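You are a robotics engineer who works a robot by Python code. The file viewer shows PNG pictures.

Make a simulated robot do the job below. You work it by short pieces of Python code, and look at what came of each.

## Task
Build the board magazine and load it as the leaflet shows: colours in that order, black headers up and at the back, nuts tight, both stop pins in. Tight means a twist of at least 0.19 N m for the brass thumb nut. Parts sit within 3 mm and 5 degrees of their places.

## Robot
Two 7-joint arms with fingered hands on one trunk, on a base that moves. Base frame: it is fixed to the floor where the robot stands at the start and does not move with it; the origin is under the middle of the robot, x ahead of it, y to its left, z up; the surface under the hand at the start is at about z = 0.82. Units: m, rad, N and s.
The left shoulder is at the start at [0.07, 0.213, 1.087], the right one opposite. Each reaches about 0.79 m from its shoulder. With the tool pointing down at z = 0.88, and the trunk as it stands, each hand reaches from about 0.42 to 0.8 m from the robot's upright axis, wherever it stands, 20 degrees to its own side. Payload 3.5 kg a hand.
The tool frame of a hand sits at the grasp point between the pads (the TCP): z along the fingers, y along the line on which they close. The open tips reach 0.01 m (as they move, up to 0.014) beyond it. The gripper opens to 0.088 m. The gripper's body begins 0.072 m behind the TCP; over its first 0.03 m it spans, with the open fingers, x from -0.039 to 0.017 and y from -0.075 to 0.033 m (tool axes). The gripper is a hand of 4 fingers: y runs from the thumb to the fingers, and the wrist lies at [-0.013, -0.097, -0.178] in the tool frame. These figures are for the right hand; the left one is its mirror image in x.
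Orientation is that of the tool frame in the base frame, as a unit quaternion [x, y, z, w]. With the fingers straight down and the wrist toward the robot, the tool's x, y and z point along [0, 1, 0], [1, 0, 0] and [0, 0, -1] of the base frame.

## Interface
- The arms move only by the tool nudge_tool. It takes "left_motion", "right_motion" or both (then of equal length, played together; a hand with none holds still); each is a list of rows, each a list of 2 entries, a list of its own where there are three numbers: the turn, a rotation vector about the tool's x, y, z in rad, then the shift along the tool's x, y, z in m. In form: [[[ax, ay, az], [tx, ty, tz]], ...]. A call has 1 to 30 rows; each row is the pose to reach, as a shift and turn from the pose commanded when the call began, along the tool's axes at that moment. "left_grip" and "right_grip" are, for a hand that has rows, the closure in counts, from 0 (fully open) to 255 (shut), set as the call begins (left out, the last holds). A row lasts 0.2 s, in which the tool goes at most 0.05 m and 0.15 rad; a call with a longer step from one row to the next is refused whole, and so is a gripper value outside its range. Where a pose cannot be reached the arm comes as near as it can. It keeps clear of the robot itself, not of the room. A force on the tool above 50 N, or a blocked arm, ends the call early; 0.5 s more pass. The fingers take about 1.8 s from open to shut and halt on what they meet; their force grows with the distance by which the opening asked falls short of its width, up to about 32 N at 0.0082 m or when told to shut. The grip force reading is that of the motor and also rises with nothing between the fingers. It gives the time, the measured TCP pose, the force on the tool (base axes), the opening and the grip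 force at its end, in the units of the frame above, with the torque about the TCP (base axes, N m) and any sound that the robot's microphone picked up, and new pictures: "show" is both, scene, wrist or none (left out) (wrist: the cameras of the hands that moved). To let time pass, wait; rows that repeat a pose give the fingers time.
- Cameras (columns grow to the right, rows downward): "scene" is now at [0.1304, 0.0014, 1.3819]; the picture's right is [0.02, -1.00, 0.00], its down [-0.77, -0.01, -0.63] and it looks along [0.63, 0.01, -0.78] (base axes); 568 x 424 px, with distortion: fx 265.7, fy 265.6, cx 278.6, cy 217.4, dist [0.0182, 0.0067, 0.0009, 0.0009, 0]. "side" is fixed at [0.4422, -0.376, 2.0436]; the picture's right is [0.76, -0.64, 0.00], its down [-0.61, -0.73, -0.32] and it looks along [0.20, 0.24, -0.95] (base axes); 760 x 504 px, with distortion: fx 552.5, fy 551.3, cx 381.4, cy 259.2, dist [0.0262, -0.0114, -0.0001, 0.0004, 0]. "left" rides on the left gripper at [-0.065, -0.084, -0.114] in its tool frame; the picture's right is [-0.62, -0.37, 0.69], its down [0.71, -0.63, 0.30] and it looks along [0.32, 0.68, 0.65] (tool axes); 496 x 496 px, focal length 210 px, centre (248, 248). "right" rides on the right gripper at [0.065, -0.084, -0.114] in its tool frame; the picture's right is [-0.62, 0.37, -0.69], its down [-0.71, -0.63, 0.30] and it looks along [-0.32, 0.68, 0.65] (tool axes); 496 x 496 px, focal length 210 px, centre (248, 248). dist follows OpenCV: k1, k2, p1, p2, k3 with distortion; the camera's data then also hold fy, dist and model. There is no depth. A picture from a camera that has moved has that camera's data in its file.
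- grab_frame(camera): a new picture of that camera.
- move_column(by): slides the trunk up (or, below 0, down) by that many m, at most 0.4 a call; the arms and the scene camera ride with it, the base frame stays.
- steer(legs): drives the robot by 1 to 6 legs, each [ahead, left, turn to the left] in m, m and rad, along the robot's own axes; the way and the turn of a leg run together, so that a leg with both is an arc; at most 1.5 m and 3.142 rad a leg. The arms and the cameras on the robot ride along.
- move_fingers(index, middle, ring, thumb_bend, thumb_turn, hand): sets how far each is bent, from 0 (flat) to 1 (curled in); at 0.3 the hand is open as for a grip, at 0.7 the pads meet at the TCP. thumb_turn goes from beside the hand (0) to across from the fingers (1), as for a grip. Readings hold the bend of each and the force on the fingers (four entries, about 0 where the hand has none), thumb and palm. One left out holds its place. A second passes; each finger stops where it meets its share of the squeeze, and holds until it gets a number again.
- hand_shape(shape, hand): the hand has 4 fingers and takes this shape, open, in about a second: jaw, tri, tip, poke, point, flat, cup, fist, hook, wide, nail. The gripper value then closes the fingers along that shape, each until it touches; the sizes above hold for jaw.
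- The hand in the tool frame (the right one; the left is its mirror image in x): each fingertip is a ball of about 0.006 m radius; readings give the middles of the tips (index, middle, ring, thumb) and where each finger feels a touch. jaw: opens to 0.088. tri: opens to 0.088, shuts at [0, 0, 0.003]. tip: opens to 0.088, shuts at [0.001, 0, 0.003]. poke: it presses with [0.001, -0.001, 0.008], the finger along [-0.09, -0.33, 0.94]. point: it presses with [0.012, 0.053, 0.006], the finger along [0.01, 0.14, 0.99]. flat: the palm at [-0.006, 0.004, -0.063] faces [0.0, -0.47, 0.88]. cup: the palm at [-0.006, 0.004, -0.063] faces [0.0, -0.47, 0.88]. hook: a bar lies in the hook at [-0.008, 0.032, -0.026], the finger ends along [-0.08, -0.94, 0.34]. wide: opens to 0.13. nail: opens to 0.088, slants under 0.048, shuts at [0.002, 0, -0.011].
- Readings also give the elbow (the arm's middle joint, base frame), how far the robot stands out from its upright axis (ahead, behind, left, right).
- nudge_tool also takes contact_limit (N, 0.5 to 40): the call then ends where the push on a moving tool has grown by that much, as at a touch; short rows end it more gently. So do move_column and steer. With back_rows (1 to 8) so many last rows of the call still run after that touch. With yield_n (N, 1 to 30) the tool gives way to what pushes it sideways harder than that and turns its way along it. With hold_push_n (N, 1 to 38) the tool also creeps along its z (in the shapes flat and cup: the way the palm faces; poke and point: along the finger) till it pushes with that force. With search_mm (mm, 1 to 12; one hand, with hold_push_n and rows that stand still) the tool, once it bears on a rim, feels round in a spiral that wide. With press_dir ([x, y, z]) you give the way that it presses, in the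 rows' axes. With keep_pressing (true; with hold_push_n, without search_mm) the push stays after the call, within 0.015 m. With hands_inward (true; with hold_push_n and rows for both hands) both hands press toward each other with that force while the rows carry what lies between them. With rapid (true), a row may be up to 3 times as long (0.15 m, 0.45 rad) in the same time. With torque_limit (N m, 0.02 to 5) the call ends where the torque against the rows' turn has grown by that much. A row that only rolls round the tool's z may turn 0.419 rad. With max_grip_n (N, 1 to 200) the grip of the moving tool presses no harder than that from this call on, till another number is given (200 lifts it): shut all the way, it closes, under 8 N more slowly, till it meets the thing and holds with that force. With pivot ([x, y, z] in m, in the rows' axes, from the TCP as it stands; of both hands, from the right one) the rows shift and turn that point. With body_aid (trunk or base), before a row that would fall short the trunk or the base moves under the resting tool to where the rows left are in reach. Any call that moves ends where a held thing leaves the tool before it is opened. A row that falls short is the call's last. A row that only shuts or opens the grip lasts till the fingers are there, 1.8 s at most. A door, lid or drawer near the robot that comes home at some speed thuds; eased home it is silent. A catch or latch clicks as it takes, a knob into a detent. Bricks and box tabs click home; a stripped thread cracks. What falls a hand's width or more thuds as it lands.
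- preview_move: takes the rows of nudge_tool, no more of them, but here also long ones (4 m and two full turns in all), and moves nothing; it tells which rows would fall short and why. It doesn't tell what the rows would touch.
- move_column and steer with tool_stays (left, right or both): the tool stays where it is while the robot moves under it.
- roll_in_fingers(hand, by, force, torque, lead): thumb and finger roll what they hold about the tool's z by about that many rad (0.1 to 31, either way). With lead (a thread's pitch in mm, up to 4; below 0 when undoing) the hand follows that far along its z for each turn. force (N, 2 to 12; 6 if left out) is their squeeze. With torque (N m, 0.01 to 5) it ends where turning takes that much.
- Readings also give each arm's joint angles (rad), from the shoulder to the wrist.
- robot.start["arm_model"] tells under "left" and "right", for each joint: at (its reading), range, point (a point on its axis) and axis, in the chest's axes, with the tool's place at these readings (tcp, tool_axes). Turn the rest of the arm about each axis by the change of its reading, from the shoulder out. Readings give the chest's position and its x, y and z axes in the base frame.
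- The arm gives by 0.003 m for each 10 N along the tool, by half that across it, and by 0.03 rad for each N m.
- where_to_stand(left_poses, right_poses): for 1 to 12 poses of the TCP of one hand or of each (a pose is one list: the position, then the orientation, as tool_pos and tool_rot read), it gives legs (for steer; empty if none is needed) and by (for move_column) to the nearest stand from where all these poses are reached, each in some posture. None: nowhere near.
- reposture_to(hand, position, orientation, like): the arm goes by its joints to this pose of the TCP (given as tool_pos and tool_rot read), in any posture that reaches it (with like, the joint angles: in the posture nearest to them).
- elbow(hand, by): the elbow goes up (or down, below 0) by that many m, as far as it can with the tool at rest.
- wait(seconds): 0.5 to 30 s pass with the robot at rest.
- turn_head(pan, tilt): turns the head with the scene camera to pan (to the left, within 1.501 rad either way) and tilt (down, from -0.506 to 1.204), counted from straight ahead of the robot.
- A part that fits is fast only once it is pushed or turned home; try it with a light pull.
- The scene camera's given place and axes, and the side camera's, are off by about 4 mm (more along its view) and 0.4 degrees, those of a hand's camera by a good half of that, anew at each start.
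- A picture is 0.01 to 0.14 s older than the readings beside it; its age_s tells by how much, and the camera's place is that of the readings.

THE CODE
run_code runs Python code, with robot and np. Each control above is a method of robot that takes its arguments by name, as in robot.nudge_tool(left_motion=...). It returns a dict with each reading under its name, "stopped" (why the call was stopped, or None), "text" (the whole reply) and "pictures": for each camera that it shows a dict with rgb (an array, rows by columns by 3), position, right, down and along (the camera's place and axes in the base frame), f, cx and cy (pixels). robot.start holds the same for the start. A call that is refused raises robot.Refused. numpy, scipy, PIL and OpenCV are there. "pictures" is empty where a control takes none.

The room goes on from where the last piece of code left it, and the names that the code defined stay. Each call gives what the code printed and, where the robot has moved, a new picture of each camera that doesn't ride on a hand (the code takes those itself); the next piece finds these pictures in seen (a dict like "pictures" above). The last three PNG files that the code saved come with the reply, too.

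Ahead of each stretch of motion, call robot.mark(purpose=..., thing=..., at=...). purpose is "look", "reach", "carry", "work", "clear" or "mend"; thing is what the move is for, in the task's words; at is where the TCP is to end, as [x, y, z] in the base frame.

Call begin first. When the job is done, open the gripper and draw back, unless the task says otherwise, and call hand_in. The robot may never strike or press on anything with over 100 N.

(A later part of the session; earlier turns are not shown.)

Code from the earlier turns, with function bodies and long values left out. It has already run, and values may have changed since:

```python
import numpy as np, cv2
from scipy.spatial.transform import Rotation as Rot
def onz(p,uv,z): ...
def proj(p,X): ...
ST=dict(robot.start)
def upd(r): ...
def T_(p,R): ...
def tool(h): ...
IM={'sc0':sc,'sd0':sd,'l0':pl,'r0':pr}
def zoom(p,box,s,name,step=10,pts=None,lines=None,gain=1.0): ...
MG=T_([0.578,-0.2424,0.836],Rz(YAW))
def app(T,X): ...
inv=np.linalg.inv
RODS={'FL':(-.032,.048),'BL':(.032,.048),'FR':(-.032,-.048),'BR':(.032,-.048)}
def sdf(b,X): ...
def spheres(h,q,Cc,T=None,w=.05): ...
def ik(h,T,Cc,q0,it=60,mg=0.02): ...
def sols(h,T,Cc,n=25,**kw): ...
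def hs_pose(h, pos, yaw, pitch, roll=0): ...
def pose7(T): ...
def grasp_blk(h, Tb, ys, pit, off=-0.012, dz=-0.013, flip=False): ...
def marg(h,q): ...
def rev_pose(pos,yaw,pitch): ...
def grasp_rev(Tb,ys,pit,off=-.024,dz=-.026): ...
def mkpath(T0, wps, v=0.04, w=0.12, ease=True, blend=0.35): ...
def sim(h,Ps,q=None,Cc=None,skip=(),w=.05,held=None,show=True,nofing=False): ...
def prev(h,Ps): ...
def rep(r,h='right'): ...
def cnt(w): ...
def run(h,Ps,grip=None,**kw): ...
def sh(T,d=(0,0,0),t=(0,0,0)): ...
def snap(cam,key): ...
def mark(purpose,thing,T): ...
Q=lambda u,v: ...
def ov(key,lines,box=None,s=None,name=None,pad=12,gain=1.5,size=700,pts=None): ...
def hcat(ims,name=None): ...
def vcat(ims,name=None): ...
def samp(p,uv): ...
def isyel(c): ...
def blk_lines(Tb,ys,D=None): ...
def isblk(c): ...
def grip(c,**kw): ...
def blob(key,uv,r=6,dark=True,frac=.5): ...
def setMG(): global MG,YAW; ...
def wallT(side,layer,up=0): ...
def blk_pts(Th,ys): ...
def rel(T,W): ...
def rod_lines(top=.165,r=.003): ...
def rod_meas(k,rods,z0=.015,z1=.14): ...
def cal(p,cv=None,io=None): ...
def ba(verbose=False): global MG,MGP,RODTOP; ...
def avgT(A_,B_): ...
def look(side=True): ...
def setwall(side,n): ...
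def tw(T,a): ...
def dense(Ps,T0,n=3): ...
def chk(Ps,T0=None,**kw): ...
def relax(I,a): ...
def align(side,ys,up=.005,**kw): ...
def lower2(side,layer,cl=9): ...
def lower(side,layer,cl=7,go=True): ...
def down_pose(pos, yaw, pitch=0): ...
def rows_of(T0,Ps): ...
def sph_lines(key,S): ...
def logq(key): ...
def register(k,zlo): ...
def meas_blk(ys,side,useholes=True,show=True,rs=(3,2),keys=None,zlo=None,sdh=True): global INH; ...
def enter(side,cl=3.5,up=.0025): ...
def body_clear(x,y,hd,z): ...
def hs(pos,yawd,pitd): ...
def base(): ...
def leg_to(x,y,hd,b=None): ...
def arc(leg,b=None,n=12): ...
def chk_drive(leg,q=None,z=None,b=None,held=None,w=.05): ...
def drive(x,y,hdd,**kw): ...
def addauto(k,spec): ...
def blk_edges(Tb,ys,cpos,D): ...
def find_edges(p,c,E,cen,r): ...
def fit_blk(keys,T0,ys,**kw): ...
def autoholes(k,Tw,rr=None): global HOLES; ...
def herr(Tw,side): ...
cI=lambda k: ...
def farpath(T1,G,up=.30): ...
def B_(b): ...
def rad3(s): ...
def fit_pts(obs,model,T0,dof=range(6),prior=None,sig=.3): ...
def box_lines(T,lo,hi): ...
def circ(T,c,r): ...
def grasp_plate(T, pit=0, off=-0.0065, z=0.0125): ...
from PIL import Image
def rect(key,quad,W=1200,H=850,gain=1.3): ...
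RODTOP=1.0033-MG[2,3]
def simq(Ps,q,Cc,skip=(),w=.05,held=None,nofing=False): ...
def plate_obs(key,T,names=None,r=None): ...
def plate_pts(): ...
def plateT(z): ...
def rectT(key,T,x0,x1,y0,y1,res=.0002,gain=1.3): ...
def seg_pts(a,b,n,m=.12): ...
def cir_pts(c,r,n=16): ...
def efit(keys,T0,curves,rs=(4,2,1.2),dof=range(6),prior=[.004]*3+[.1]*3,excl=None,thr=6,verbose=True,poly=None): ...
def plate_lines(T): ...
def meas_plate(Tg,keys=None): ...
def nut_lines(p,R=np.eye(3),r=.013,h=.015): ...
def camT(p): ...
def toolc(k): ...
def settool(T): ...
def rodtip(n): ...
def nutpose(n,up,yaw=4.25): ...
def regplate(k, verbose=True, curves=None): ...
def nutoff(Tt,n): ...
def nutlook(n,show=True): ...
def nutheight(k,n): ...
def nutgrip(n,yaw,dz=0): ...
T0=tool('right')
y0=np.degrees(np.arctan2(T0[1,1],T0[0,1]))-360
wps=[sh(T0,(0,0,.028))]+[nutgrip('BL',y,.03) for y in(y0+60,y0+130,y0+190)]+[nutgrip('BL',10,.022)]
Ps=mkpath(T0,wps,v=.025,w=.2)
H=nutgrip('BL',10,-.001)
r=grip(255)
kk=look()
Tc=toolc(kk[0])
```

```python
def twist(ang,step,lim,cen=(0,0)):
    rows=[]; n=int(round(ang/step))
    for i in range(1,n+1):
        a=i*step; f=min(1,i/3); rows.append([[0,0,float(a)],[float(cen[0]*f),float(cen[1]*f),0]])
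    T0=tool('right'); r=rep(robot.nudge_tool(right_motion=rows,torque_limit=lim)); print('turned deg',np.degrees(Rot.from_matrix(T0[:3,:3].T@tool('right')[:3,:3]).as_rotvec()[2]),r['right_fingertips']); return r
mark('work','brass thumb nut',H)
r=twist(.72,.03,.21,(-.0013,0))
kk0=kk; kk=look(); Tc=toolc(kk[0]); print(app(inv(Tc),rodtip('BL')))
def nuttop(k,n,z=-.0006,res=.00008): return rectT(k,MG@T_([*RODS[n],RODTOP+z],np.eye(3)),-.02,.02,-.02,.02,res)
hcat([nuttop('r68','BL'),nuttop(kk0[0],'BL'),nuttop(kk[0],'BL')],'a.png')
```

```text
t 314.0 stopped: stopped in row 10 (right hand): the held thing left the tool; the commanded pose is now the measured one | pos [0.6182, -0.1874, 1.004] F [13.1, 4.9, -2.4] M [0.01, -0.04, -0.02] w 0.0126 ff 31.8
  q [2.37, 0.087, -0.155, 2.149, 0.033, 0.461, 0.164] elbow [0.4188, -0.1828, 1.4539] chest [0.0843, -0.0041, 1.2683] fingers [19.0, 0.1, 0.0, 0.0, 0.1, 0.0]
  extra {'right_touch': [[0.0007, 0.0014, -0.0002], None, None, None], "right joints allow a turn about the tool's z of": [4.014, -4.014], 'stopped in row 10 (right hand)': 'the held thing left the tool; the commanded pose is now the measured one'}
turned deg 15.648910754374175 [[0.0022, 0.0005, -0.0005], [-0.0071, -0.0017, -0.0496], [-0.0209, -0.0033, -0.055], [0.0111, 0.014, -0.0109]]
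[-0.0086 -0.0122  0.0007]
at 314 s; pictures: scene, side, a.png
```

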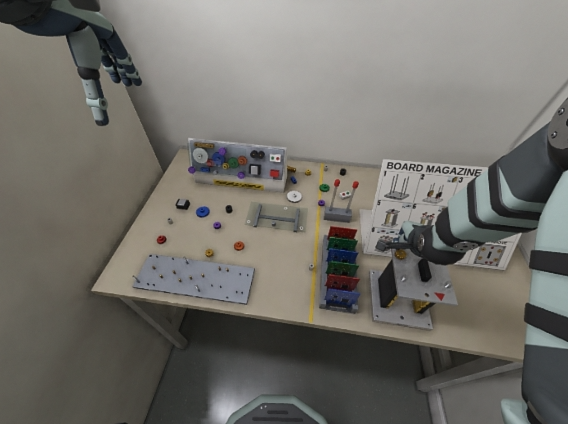

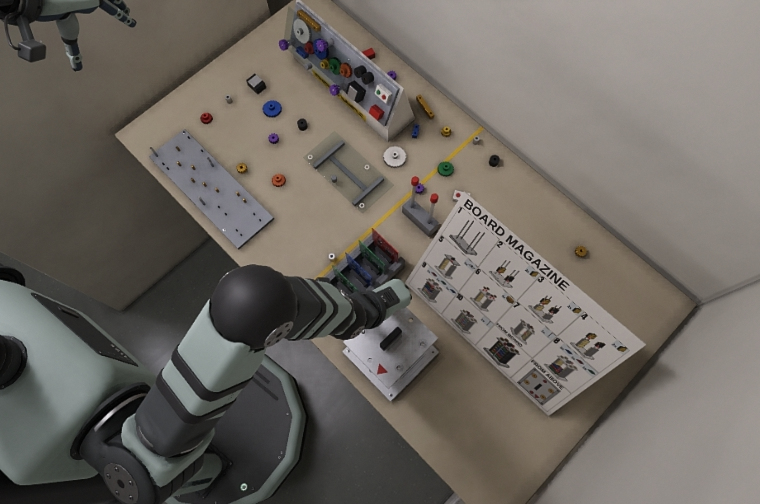

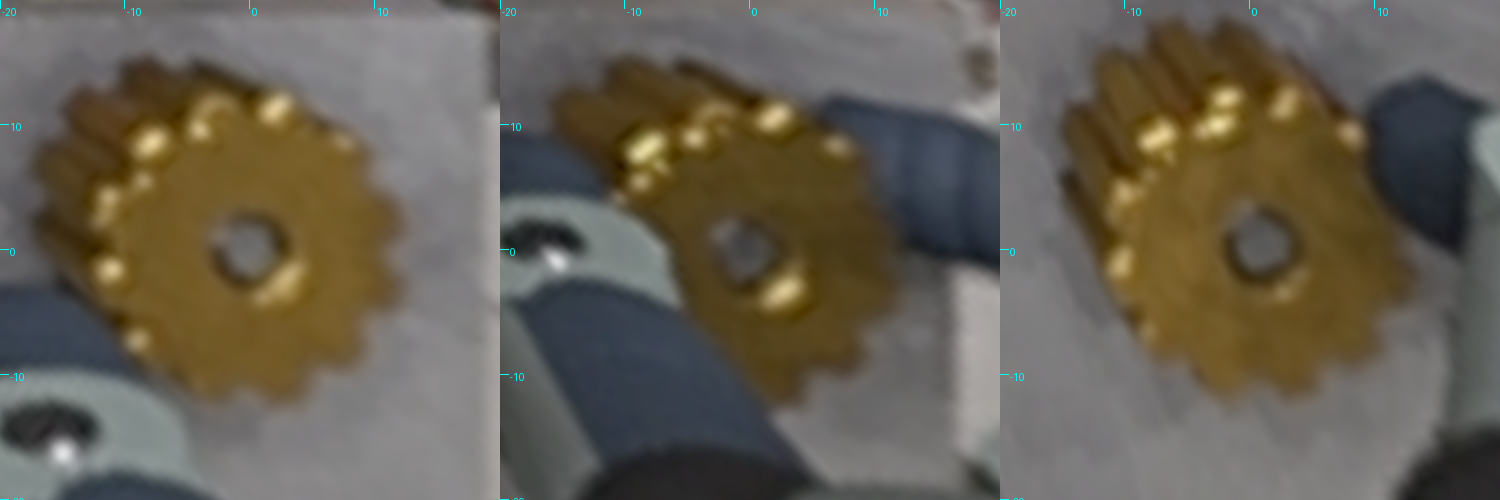

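```python
T0=tool('right')
Hh=nutgrip('BL',10,.028)
mark('mend','brass thumb nut',Hh)
Ps=[sh(T0,(.003,.001,0)),sh(T0,(.006,.002,.003)),sh(T0,(.006,.002,.012))]+mkpath(sh(T0,(.006,.002,.012)),[sh(T0,(.002,0,.024)),Hh],v=.012,w=.09)
run('right',Ps)
r=rep(robot.hand_shape(shape='tri',hand='right')); print(r['right_fingertips'],r['right_bend'])
kk=look(); Tc=toolc(kk[0]); print(app(inv(Tc),rodtip('BL')))
Image.fromarray(IM[kk[0]]['rgb']).resize((992,992),Image.BICUBIC).save('b.png')
hcat([nuttop('r68','BL'),nuttop(kk[0],'BL')],'a.png')
```

```text
t 316.7 stopped: None | pos [0.6018, -0.1968, 1.0278] F [-0.2, -0.4, 0.1] M [0.01, 0.02, -0.01] w 0.0 ff 32.2
  q [2.485, 0.201, -0.262, 2.176, -0.183, 0.326, -0.298] elbow [0.3983, -0.2227, 1.4844] chest [0.0814, -0.0044, 1.2698] fingers [0.0, 0.0, 0.1, 0.1, 0.0, 0.0]
  extra {"right joints allow a turn about the tool's z of": [4.189, -3.84]}
  err mm [-4.4868 -2.7733 -1.7   ] deg [-0.4672  0.6912 -0.1834]
t 317.6 stopped: None | pos [0.6018, -0.1969, 1.0275] F [0.9, 0.0, 0.2] M [0.0, 0.02, 0.0] w 0.0776 ff 0.1
  q [2.485, 0.201, -0.262, 2.175, -0.182, 0.326, -0.297] elbow [0.3963, -0.2232, 1.481] chest [0.0814, -0.0045, 1.2698] fingers [0.0, 0.0, 0.0, 0.0, 0.1, 0.0]
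[[0.006, 0.0454, 0.0038], [-0.0081, 0.0415, 0.0038], [-0.0212, -0.0055, -0.0467], [-0.0025, -0.0437, 0.0035]] [0.34, 0.37, 0.95, 0.34, 1.0]
[0.0024 0.0066 0.0242]
at 318 s; pictures: scene, side, b.png, a.png
```

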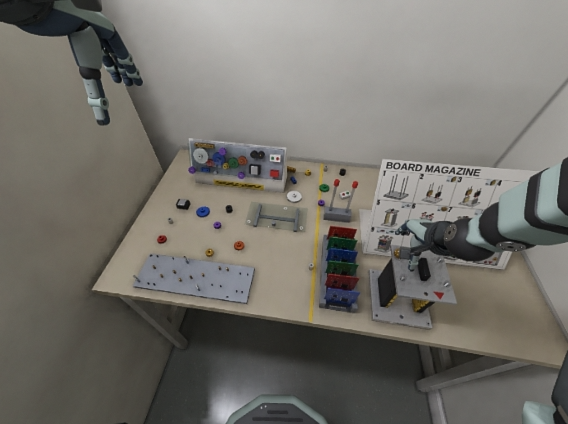

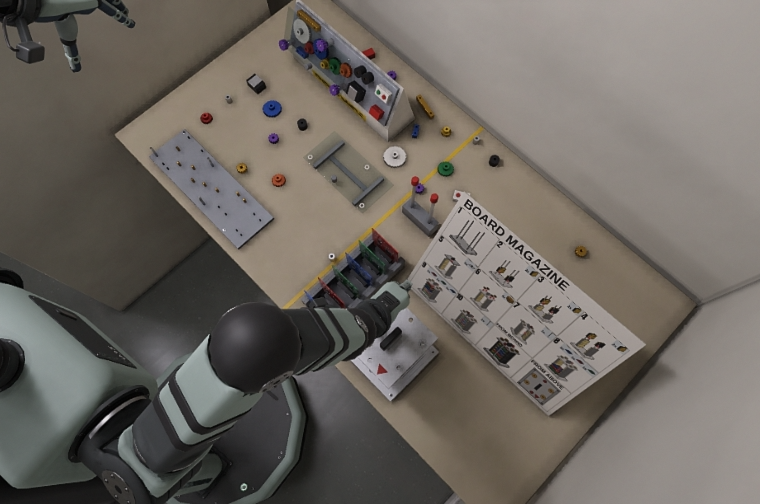

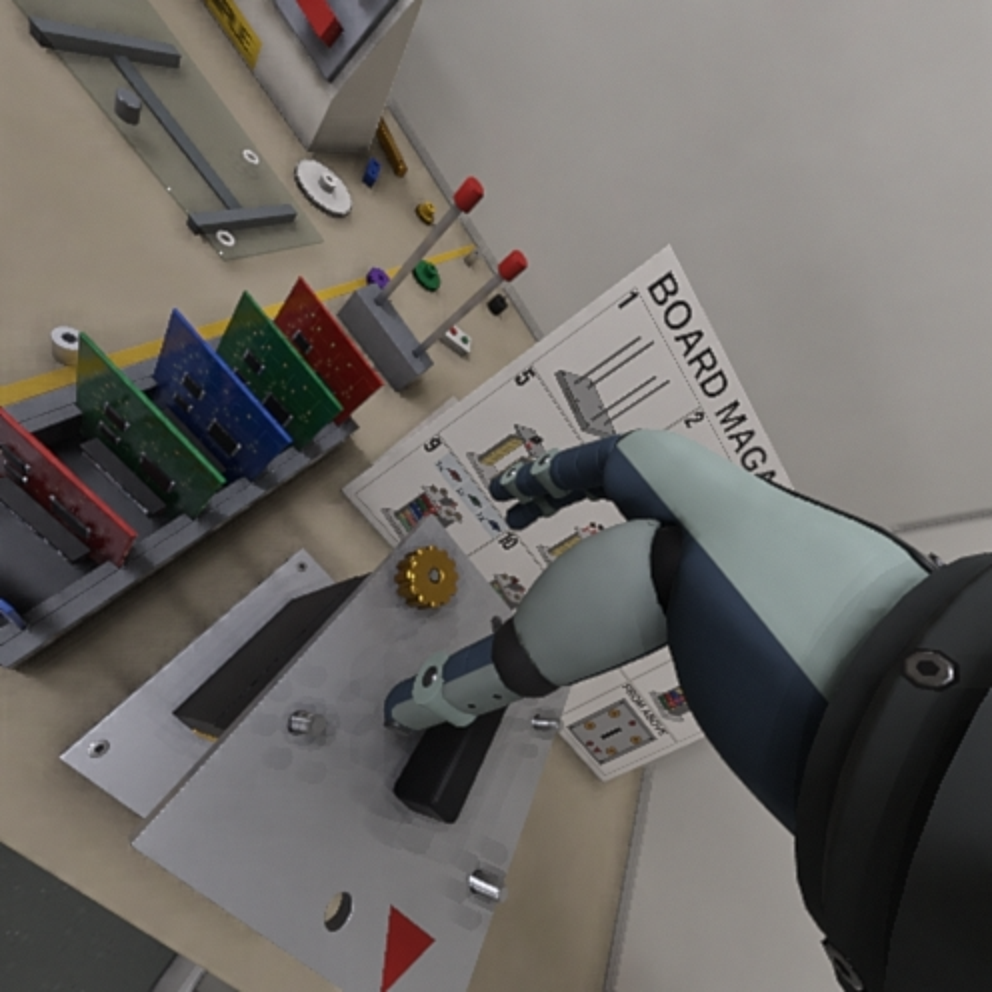

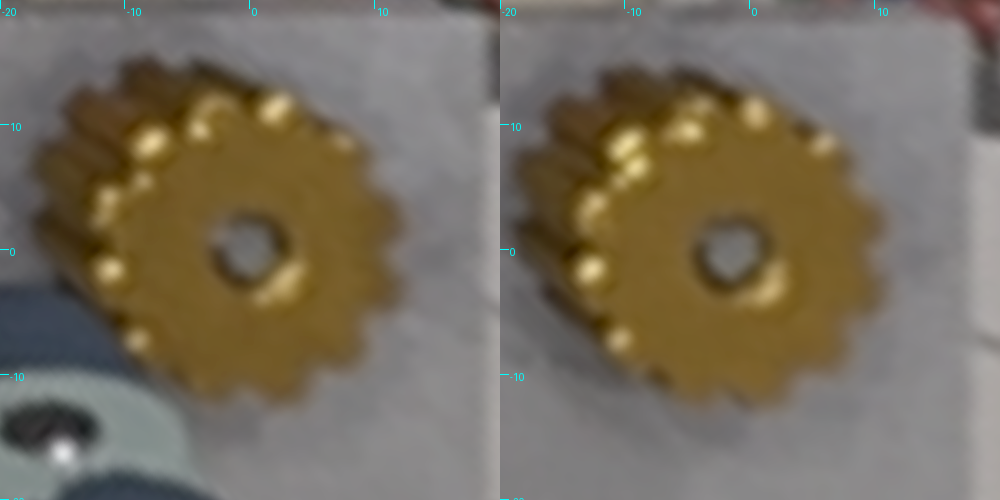

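```python
def nuthole(k,u0,r=7):
    p=IM[k]; q={'rgb':np.repeat(np.clip(p['rgb'][...,0].astype(int)-p['rgb'][...,2],0,255)[...,None],3,2).astype(np.uint8)}; IM['_t']=q
    u=blob('_t',u0,r); del IM['_t']; return u
def nut_in_tool(k,X):
    c=cal(IM[k]); u=nuthole(k,proj(c,X)[0],c['f']*.0062/np.linalg.norm(X-c['position'])); P=onz(c,u,X[2]); print('nut seen off by mm',((P-X)*1000).round(2)); return app(inv(toolc(k)),P),P
_,P=nut_in_tool(kk[0],rodtip('BL')-[0,0,.0006])
settool(Tc)
H=down_pose([0,0,0],np.radians(10)); H[:3,3]=P-H[:3,:3]@np.array([-.001,.0008,-.0018])
T0=tool('right')
run('right',[sh(H,(0,0,z)) for z in(.025,.023,.02,.016,.011,.006,.002,0)],grip=cnt(.042))
r=grip(255); print(r['right_fingertips'])
kk=look(); Tc=toolc(kk[0]); print(nut_in_tool(kk[0],rodtip('BL')-[0,0,.0006])[0])
ov(kk[0],nut_lines(rodtip('BL')-[0,0,.0006],r=.0125,h=.01),size=600,pad=15,name='a.png')
```

```text
nut seen off by mm [-1.67 -0.12  0.  ]
t 319.9 stopped: None | pos [0.6049, -0.1938, 1.0021] F [-0.9, 0.1, -0.6] M [0.0, 0.0, 0.0] w 0.0421 ff 0.0
  q [2.391, 0.227, -0.241, 2.143, -0.201, 0.398, -0.316] elbow [0.418, -0.2263, 1.4615] chest [0.0816, -0.0045, 1.2698] fingers [0.1, 0.0, 0.0, 0.0, 0.0, 0.1]
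  extra {"right joints allow a turn about the tool's z of": [4.189, -3.84]}
  err mm [ 1.2421 -0.5     1.2   ] deg [ 0.3087  0.1897 -0.0219]
t 321.4 stopped: None | pos [0.6047, -0.1933, 1.0021] F [-0.1, 0.8, -0.1] M [-0.05, -0.02, -0.01] w 0.0181 ff 23.7
  q [2.391, 0.227, -0.239, 2.145, -0.201, 0.398, -0.314] elbow [0.418, -0.2263, 1.4615] chest [0.0815, -0.0042, 1.2698] fingers [12.3, 15.7, 0.0, 0.0, 24.9, 0.0]
  extra {'left_mean force': [-0.11, 0.11, 0.15], 'right_mean force': [0.18, 0.04, 0.34], 'right_touch': [[0.006, 0.0108, 0.0037], [-0.0051, 0.014, 0.0038], None, [-0.0001, -0.0106, 0.0019]], "right joints allow a turn about the tool's z of": [4.189, -3.84]}
[[0.0081, 0.0133, 0.0039], [-0.0062, 0.0163, 0.0031], [-0.0207, -0.006, -0.0483], [0.0017, -0.0135, 0.0023]]
nut seen off by mm [-1.07  0.74  0.  ]
[-0.0005 -0.0001 -0.0018]
r72 box (202, 256, 266, 323) s 8
at 321 s; pictures: scene, side, a.png
```

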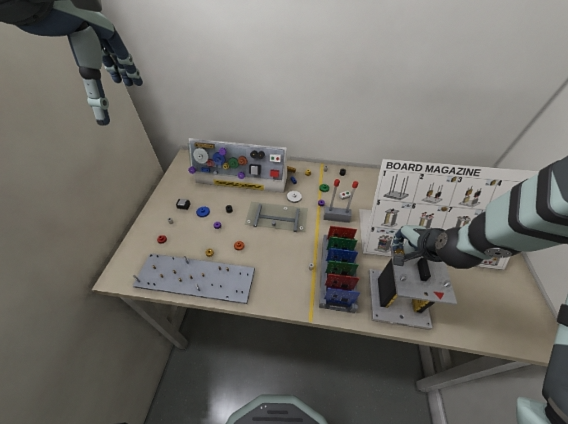

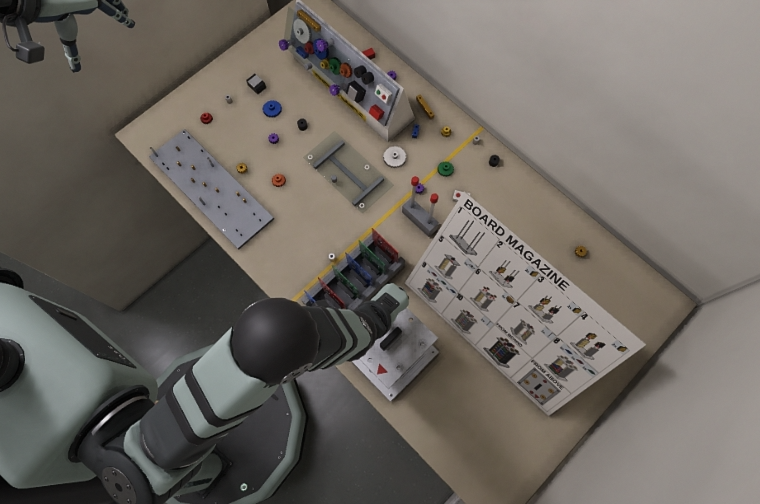

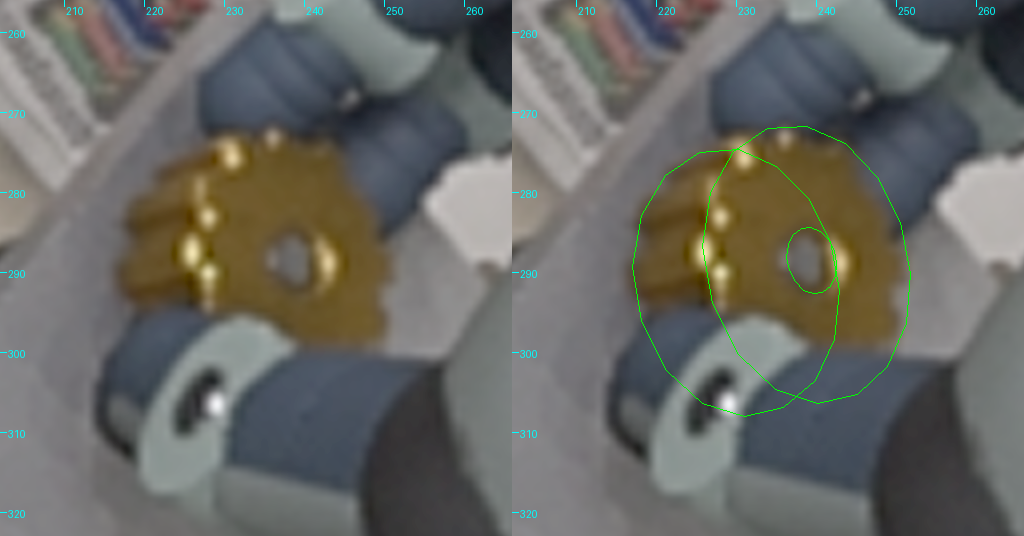

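```python
mark('work','brass thumb nut',H)
def tstep(a,d=(0,0,0),n=2,lim=None):
    rows=[[[0,0,float(a*i/n)],[float(x*i/n) for x in d]] for i in range(1,n+1)]
    kw={} if lim is None else {'torque_limit':lim}
    r=upd(robot.nudge_tool(right_motion=rows,**kw)); R=tool('right')[:3,:3]
    print('t',r['time'],r['stopped'],'yaw %.1f'%np.degrees(np.arctan2(R[1,1],R[0,1])),'M',r['right_wrist_torque'],'F tool',(R.T@r['right_wrist_force']).round(1),'ff',r['right_finger forces'],'\n    tips',r['right_fingertips'],'touch',r.get('right_touch')); return r
for i in range(2):
    r=tstep(.07)
    if r['stopped'] or r['right_wrist_torque'][2]>.2: break
kk=look(); hcat([nuttop('r72','BL'),nuttop(kk[0],'BL')],'a.png')
```

```text
t 322.3 None yaw 6.3 M [0.03, 0.01, 0.16] F tool [ 4.7 -1.8  0.3] ff [15.8, 12.0, 0.0, 0.1, 24.9, 0.1] 
    tips [[0.007, 0.013, 0.0027], [-0.0133, 0.0122, 0.0019], [-0.021, -0.0049, -0.0537], [0.0007, -0.0131, 0.0025]] touch [[0.0035, 0.0113, 0.0031], [-0.0111, 0.011, 0.0027], None, [-0.0009, -0.0097, 0.0023]]
t 323.1 None yaw 2.3 M [-0.06, -0.05, 0.03] F tool [ 3.6 -3.7  0.1] ff [10.1, 18.3, 0.0, 0.0, 27.4, 0.0] 
    tips [[0.0132, 0.0074, 0.0018], [-0.0108, 0.0142, 0.003], [-0.0213, -0.0029, -0.0557], [0.0007, -0.0131, 0.0025]] touch [[0.0101, 0.0067, 0.0008], [-0.009, 0.0118, 0.005], None, [-0.0002, -0.01, 0.0016]]
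at 323 s; pictures: scene, side, a.png
```

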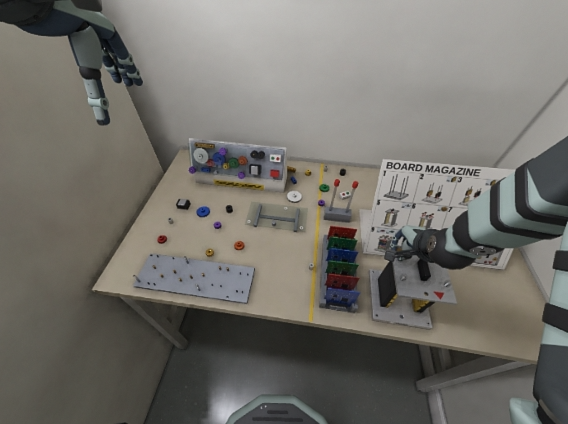

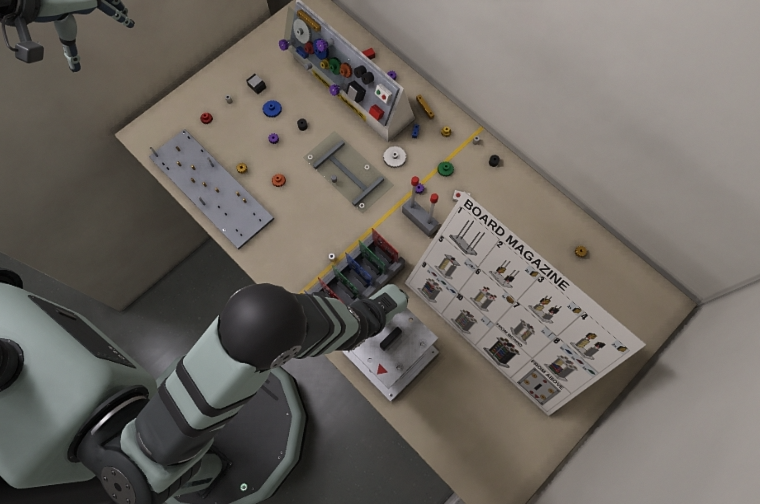

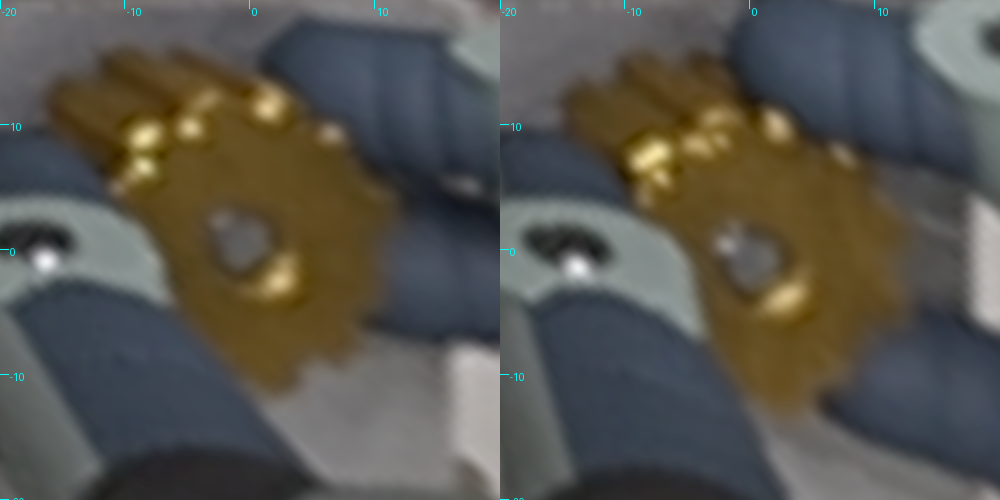

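```python
mark('mend','brass thumb nut',tool('right'))
r=grip(cnt(.034)); print(r['right_fingertips'],r['right_bend'])
r=rep(robot.move_fingers(hand='right',thumb_turn=.95)); print(r['right_fingertips'],r['right_bend'])
kk=look(); Tc=toolc(kk[0]); nt,P=nut_in_tool(kk[0],rodtip('BL')-[0,0,.0006]); print(nt)
hcat([nuttop('r68','BL'),nuttop(kk[0],'BL'),zoom(IM[kk[0]],(190,245,280,335),5.5,None,gain=1.3)],'a.png')
```

```text
t 325.0 stopped: None | pos [0.6049, -0.194, 1.0012] F [1.1, -1.0, 0.0] M [0.01, -0.01, -0.05] w 0.0344 ff 0.0
  q [2.386, 0.162, -0.197, 2.168, -0.077, 0.445, -0.091] elbow [0.4166, -0.2079, 1.4625] chest [0.0812, -0.0042, 1.2696] fingers [0.1, 0.0, 0.1, 0.0, 0.0, 0.0]
  extra {'left_mean force': [0.09, -0.17, 0.21], 'right_mean force': [-0.89, 0.97, 0.5], "right joints allow a turn about the tool's z of": [4.014, -3.84]}
[[0.0078, 0.0233, 0.0034], [-0.0088, 0.0239, 0.0033], [-0.0213, -0.0058, -0.0466], [0.0002, -0.0241, 0.0034]] [0.54, 0.54, 0.96, 0.56, 1.0]
t 325.9 stopped: None | pos [0.6049, -0.1939, 1.0012] F [0.9, 1.0, 0.6] M [-0.01, 0.0, 0.0] w 0.0326 ff 0.1
  q [2.386, 0.162, -0.197, 2.168, -0.077, 0.445, -0.091] elbow [0.417, -0.2049, 1.4616] chest [0.0812, -0.0043, 1.2696] fingers [0.0, 0.0, 0.1, 0.1, 0.0, 0.0]
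  extra {'left_mean force': [0.11, 0.29, -0.13], 'right_mean force': [0.14, 0.26, -0.01]}
[[0.0078, 0.0233, 0.0034], [-0.0087, 0.0229, 0.0025], [-0.0215, -0.0057, -0.046], [0.007, -0.0247, 0.0032]] [0.54, 0.54, 0.95, 0.56, 0.97]
nut seen off by mm [-1.7  0.8  0. ]
[-0.0004  0.0012 -0.0018]
at 326 s; pictures: scene, side, a.png
```

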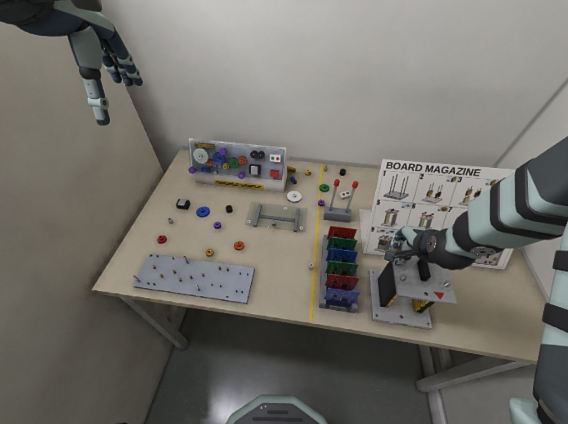

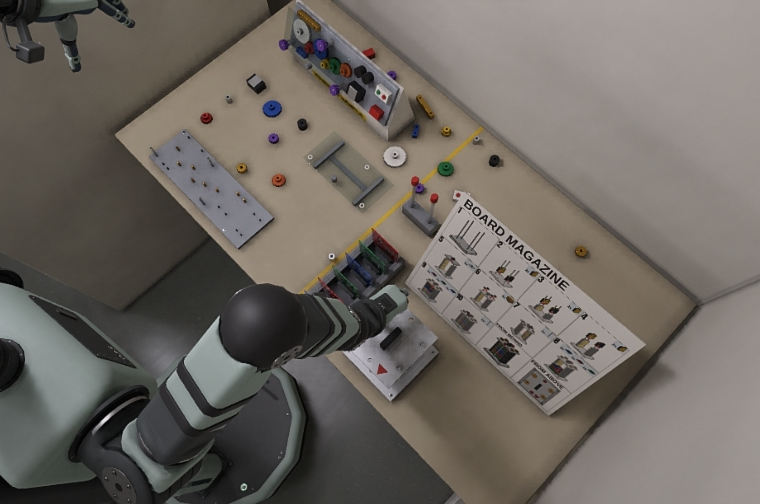

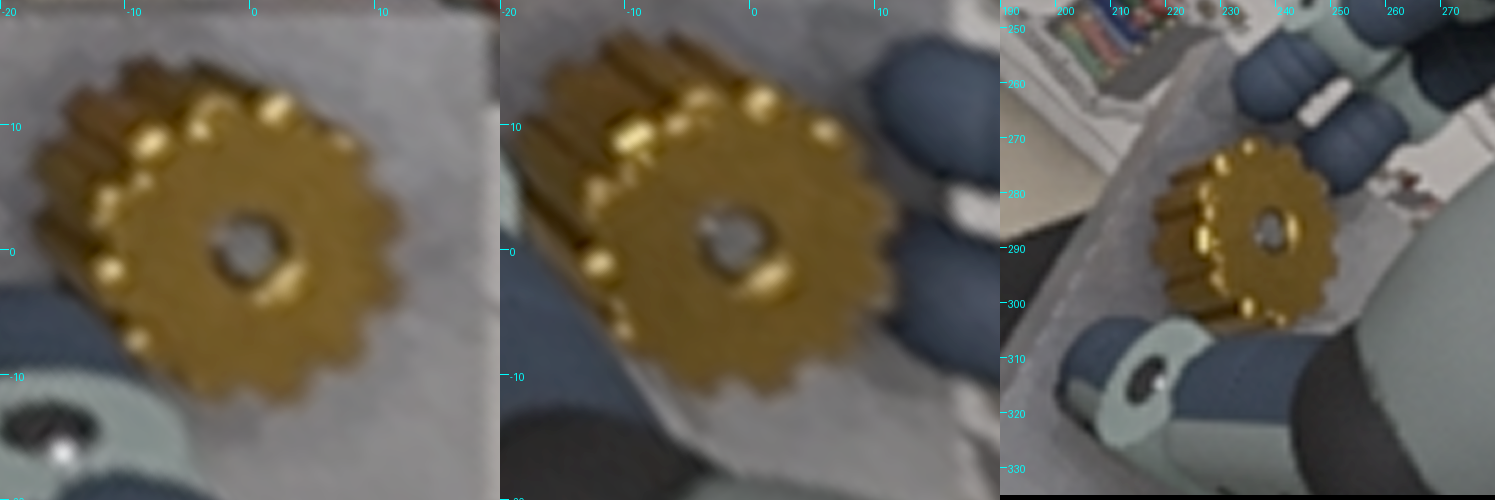

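```python
r=rep(robot.move_fingers(hand='right',thumb_turn=1.0,thumb_bend=.59,middle=.57)); print(r['right_fingertips'],r['right_bend'])
kk=look(); Tc=toolc(kk[0]); nt,P=nut_in_tool(kk[0],rodtip('BL')-[0,0,.0006]); print(nt)
ft=np.array(r['right_fingertips'])
ov(kk[0],nut_lines(P,r=.0125,h=.01)+[circ(Tc,p,.006) for p in ft[[0,1,3]]],size=600,pad=15,name='a.png')
```

```text
t 326.8 stopped: None | pos [0.6049, -0.194, 1.0012] F [-0.5, -0.3, -0.3] M [0.02, 0.02, 0.03] w 0.0281 ff 0.1
  q [2.386, 0.162, -0.197, 2.168, -0.077, 0.445, -0.091] elbow [0.417, -0.2049, 1.4616] chest [0.0812, -0.0043, 1.2696] fingers [0.1, 0.0, 0.0, 0.0, 0.0, 0.0]
  extra {'left_mean force': [0.05, -0.17, -0.1], 'right_mean force': [0.02, -0.05, 0.2]}
[[0.0078, 0.0233, 0.0034], [-0.0108, 0.0208, 0.0029], [-0.0215, -0.0057, -0.046], [-0.0006, -0.0189, 0.0022]] [0.54, 0.56, 0.95, 0.58, 1.0]
nut seen off by mm [-1.65  0.77  0.  ]
[-0.0003  0.0012 -0.0018]
r75 box (200, 238, 272, 335) s 6
at 327 s; pictures: scene, side, a.png
```

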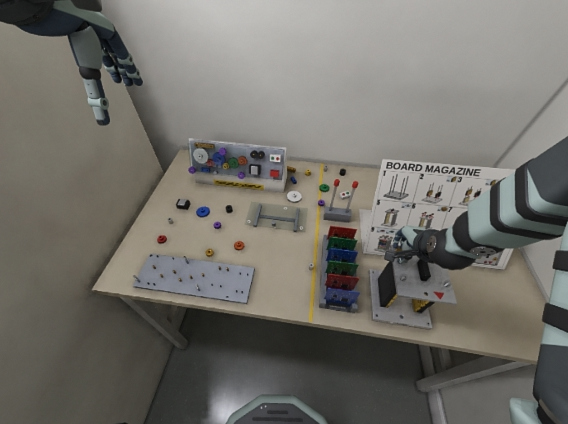

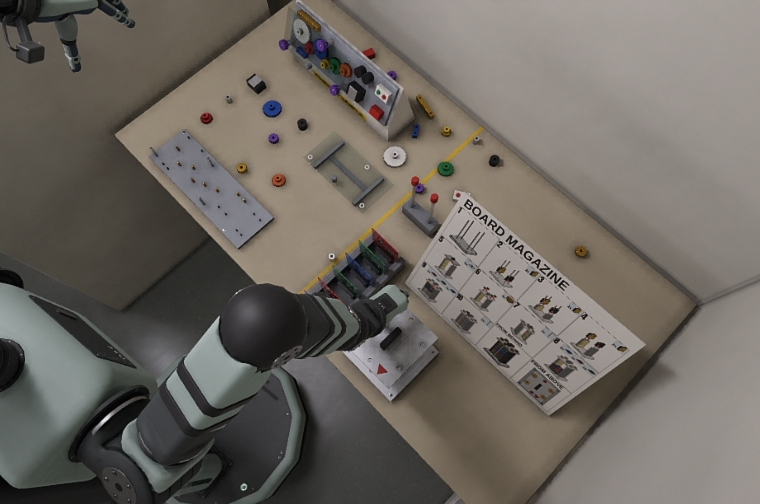

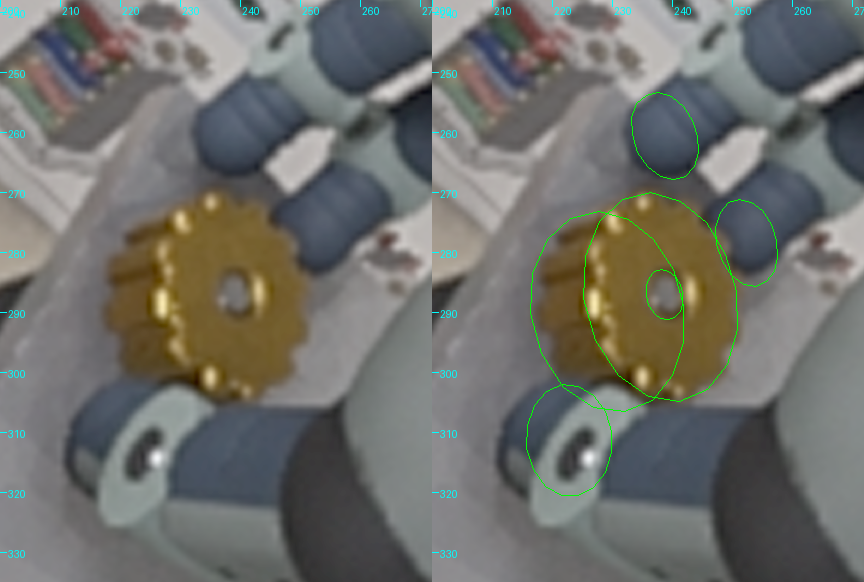

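```python
mark('work','brass thumb nut',sh(tool('right'),t=(.004,.0005,0)))
r=tstep(0,(.004,.0005,0))
r=rep(robot.move_fingers(hand='right',thumb_bend=.78,middle=.78)); print(r['right_fingertips'],r['right_bend'])
kk=look(); Tc=toolc(kk[0]); nt,P=nut_in_tool(kk[0],rodtip('BL')-[0,0,.0006]); print(nt)
hcat([nuttop('r68','BL'),nuttop(kk[0],'BL'),zoom(IM[kk[0]],(190,245,280,335),5.5,None,gain=1.3)],'a.png')
```

```text
t 327.7 None yaw 2.1 M [-0.01, -0.04, 0.01] F tool [-0.1  0.4 -0.5] ff [0.0, 0.1, 0.0, 0.0, 0.1, 0.0] 
    tips [[0.0078, 0.0233, 0.0034], [-0.0108, 0.0208, 0.0029], [-0.0215, -0.0057, -0.046], [-0.0006, -0.0189, 0.0022]] touch None
t 329.0 stopped: None | pos [0.61, -0.1873, 1.0009] F [8.8, 1.3, -2.9] M [0.04, 0.03, 0.04] w 0.0003 ff 4.5
  q [2.382, 0.152, -0.185, 2.159, -0.068, 0.447, -0.077] elbow [0.4182, -0.2047, 1.4628] chest [0.0848, -0.0046, 1.2702] fingers [0.0, 8.4, 0.1, 0.0, 0.1, 0.1]
  extra {'left_mean force': [0.29, -0.09, -0.04], 'right_mean force': [1.22, 1.77, -0.72], 'right_touch': [None, [-0.0091, 0.0076, 0.0012], None, None]}
[[0.0076, 0.0239, 0.0034], [-0.0091, 0.0123, 0.0004], [-0.0215, -0.0057, -0.046], [0.0008, 0.0166, -0.0098]] [0.54, 0.67, 0.95, 0.86, 1.0]
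nut seen off by mm [-1.05 -0.13  0.  ]
[-0.0052 -0.0041 -0.0014]
at 329 s; pictures: scene, side, a.png
```

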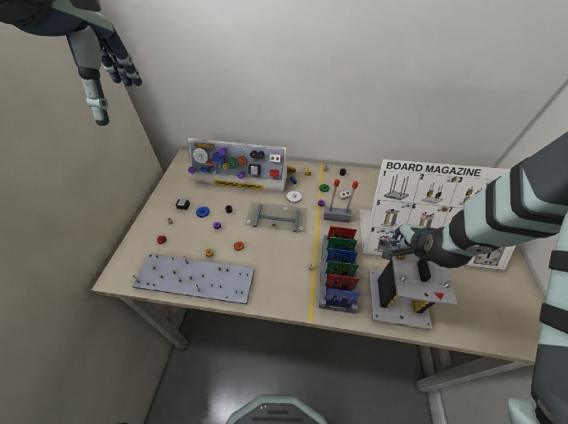

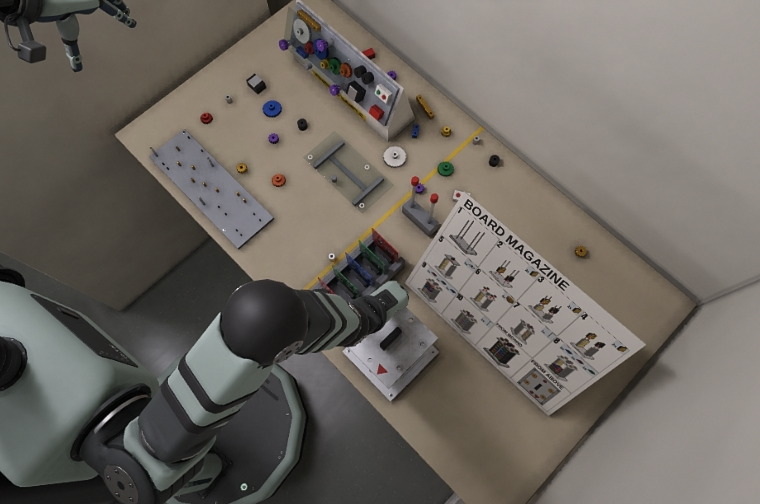

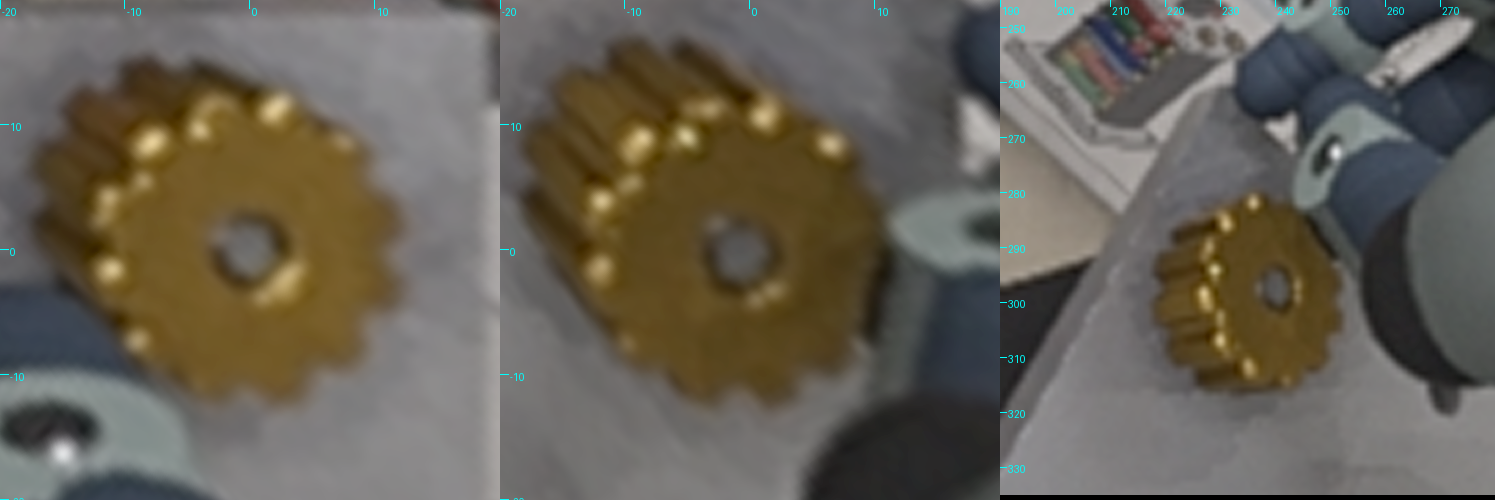

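```python
settool(Tc); T0=tool('right')
Hh=nutgrip('BL',10,.026)
mark('mend','brass thumb nut',Hh)
run('right',[sh(T0,(.003,0,0)),sh(T0,(.006,0,.003)),sh(T0,(.006,0,.012)),sh(T0,(.004,0,.022)),sh(Hh,(.005,.002,0)),sh(Hh,(.005,.002,0))])
r=rep(robot.hand_shape(shape='tip',hand='right')); print(r['right_fingertips'],r['right_bend'])
kk=look(); Tc=toolc(kk[0]); nt,P=nut_in_tool(kk[0],rodtip('BL')-[0,0,.0006]); print(nt,Tc[:3,3])
hcat([nuttop('r68','BL'),nuttop(kk[0],'BL'),zoom(IM[kk[0]],(190,245,280,335),5.5,None,gain=1.3)],'a.png')
```

```text
t 330.7 stopped: None | pos [0.6094, -0.1922, 1.0276] F [0.2, 0.1, 0.2] M [0.01, 0.03, -0.01] w 0.0055 ff 0.0
  q [2.475, 0.201, -0.241, 2.159, -0.169, 0.332, -0.286] elbow [0.3989, -0.2199, 1.4806] chest [0.0829, -0.0047, 1.2708] fingers [0.0, 0.0, 0.1, 0.0, 0.0, 0.0]
  extra {"right joints allow a turn about the tool's z of": [4.189, -3.84]}
  err mm [-1.8868 -0.1733  0.1   ] deg [-0.2492  0.0595 -0.1834]
t 331.6 stopped: None | pos [0.6084, -0.1913, 1.0268] F [0.2, 0.1, 0.2] M [-0.04, 0.02, -0.01] w 0.0835 ff 0.1
  q [2.477, 0.199, -0.239, 2.159, -0.168, 0.332, -0.283] elbow [0.4023, -0.2205, 1.4772] chest [0.0831, -0.0049, 1.2708] fingers [0.0, 0.0, 0.1, 0.0, 0.1, 0.0]
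[[0.0002, 0.0487, 0.0015], [-0.0086, -0.004, -0.0385], [-0.0215, -0.0057, -0.046], [-0.0006, -0.0481, 0.002]] [0.3, 0.92, 0.95, 0.33, 0.98]
nut seen off by mm [-0.24  0.47  0.  ]
[-0.0026 -0.0023  0.0258] [ 0.6079 -0.1905  1.0285]
at 332 s; pictures: scene, side, a.png
```

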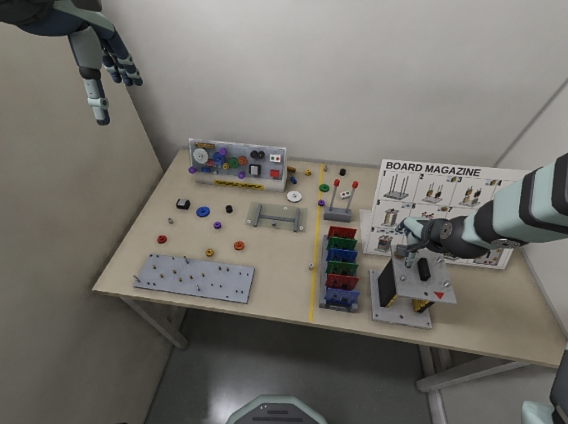

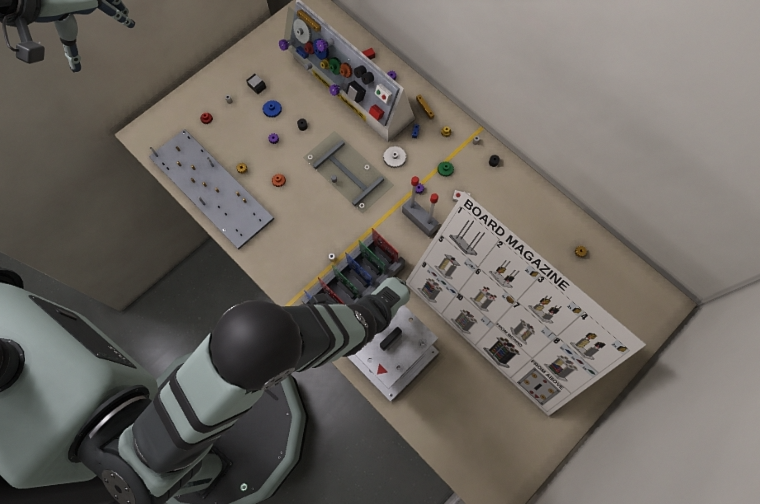

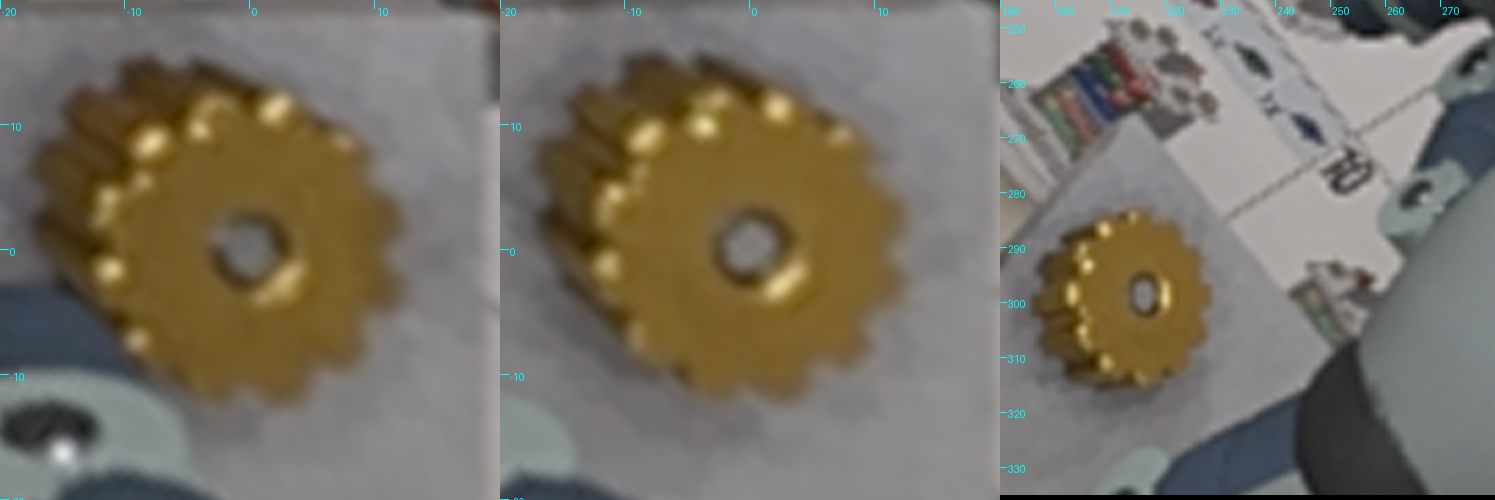

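```python
settool(Tc)
H=down_pose([0,0,0],np.radians(10)); H[:3,3]=P-H[:3,:3]@np.array([.0005,0,-.0033])
run('right',[sh(H,(0,0,z)) for z in(.027,.025,.021,.016,.011,.006,.002,0)],grip=cnt(.036))
kk=look(); Tc=toolc(kk[0]); nt,P=nut_in_tool(kk[0],rodtip('BL')-[0,0,.0006]); print(nt,Tc[:3,3],ST['right_fingertips'])
```

```text
t 333.5 stopped: None | pos [0.606, -0.1955, 0.9975] F [-0.1, -1.0, 0.1] M [0.03, 0.01, -0.02] w 0.0348 ff 0.0
  q [2.382, 0.239, -0.236, 2.138, -0.195, 0.4, -0.321] elbow [0.4193, -0.2314, 1.4562] chest [0.0831, -0.0051, 1.2708] fingers [0.1, 0.0, 0.0, 0.0, 0.0, 0.1]
  extra {"right joints allow a turn about the tool's z of": [4.189, -3.84]}
  err mm [-0.1329 -1.4516 -1.9   ] deg [ 0.221   0.2634 -0.3448]
nut seen off by mm [0.06 0.16 0.  ]
[ 0.0015  0.0008 -0.0042] [ 0.6058 -0.1955  0.9985] [[0.0, 0.0237, 0.0027], [-0.0072, -0.0024, -0.0396], [-0.0215, -0.0057, -0.046], [0.0, -0.0232, 0.0022]]
at 334 s; pictures: scene, side
```

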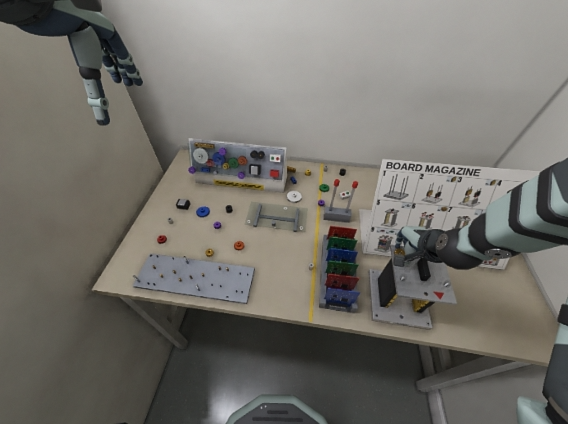

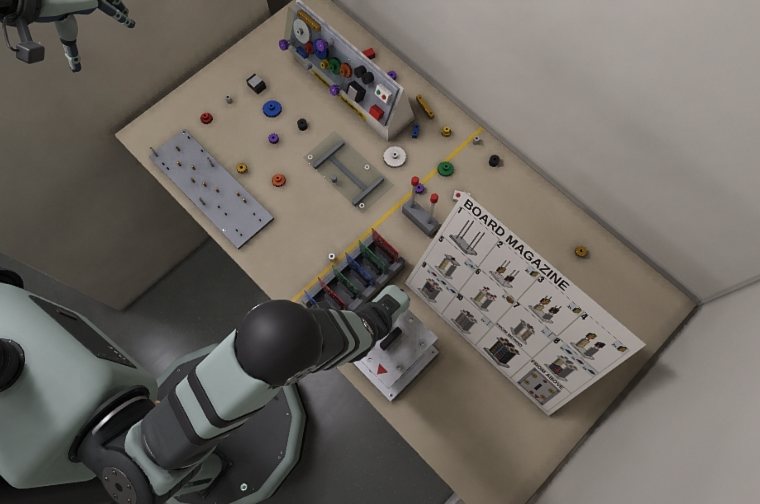

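```python
mark('work','brass thumb nut',tool('right'))
r=robot.roll_in_fingers(hand='right',by=1.2,force=12,torque=.22,lead=1.0)
rep(r); print(r['text'][-300:]); print(r['right_fingertips']); R=tool('right')[:3,:3]; print('yaw',np.degrees(np.arctan2(R[1,1],R[0,1])))
kk=look(); Tc=toolc(kk[0]); print(app(inv(Tc),rodtip('BL')))
hcat([nuttop('r68','BL'),nuttop(kk[0],'BL'),zoom(IM[kk[0]],(190,245,280,335),5.5,None,gain=1.3)],'a.png')
```

```text
t 363.9 stopped: the twist at the wrist rose to the torque asked for | pos [0.6059, -0.1949, 0.9981] F [0.3, -0.1, -0.3] M [-0.01, 0.02, -0.01] w 0.0407 ff 0.1
  q [2.372, 0.353, -0.318, 2.046, -0.442, 0.187, -0.782] elbow [0.4208, -0.2674, 1.4453] chest [0.0827, -0.0048, 1.2693] fingers [0.1, 0.0, 0.0, 0.0, 0.0, 0.1]
  extra {'fingers rolled': 0.785, 'strokes': 2}
.204]
stands out: [0.524, 0.265, 0.417, 0.416]
chest position: [0.0827, -0.0048, 1.2693]
chest axes: [[0.9791, 0.2034, -0.0026], [-0.2034, 0.9791, 0.0006], [0.0027, 0.0, 1.0]]
head pan, tilt: [0.016, 0.885]
fingers rolled: 0.785
strokes: 2
stopped: the twist at the wrist rose to the torque asked for
[[-0.0003, 0.026, 0.0032], [-0.0072, -0.0024, -0.0396], [-0.021, -0.0057, -0.0468], [-0.0001, -0.0273, 0.0024]]
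yaw 30.51161676438777
[ 0.0019  0.0005 -0.0045]
at 364 s; pictures: scene, side, a.png
```

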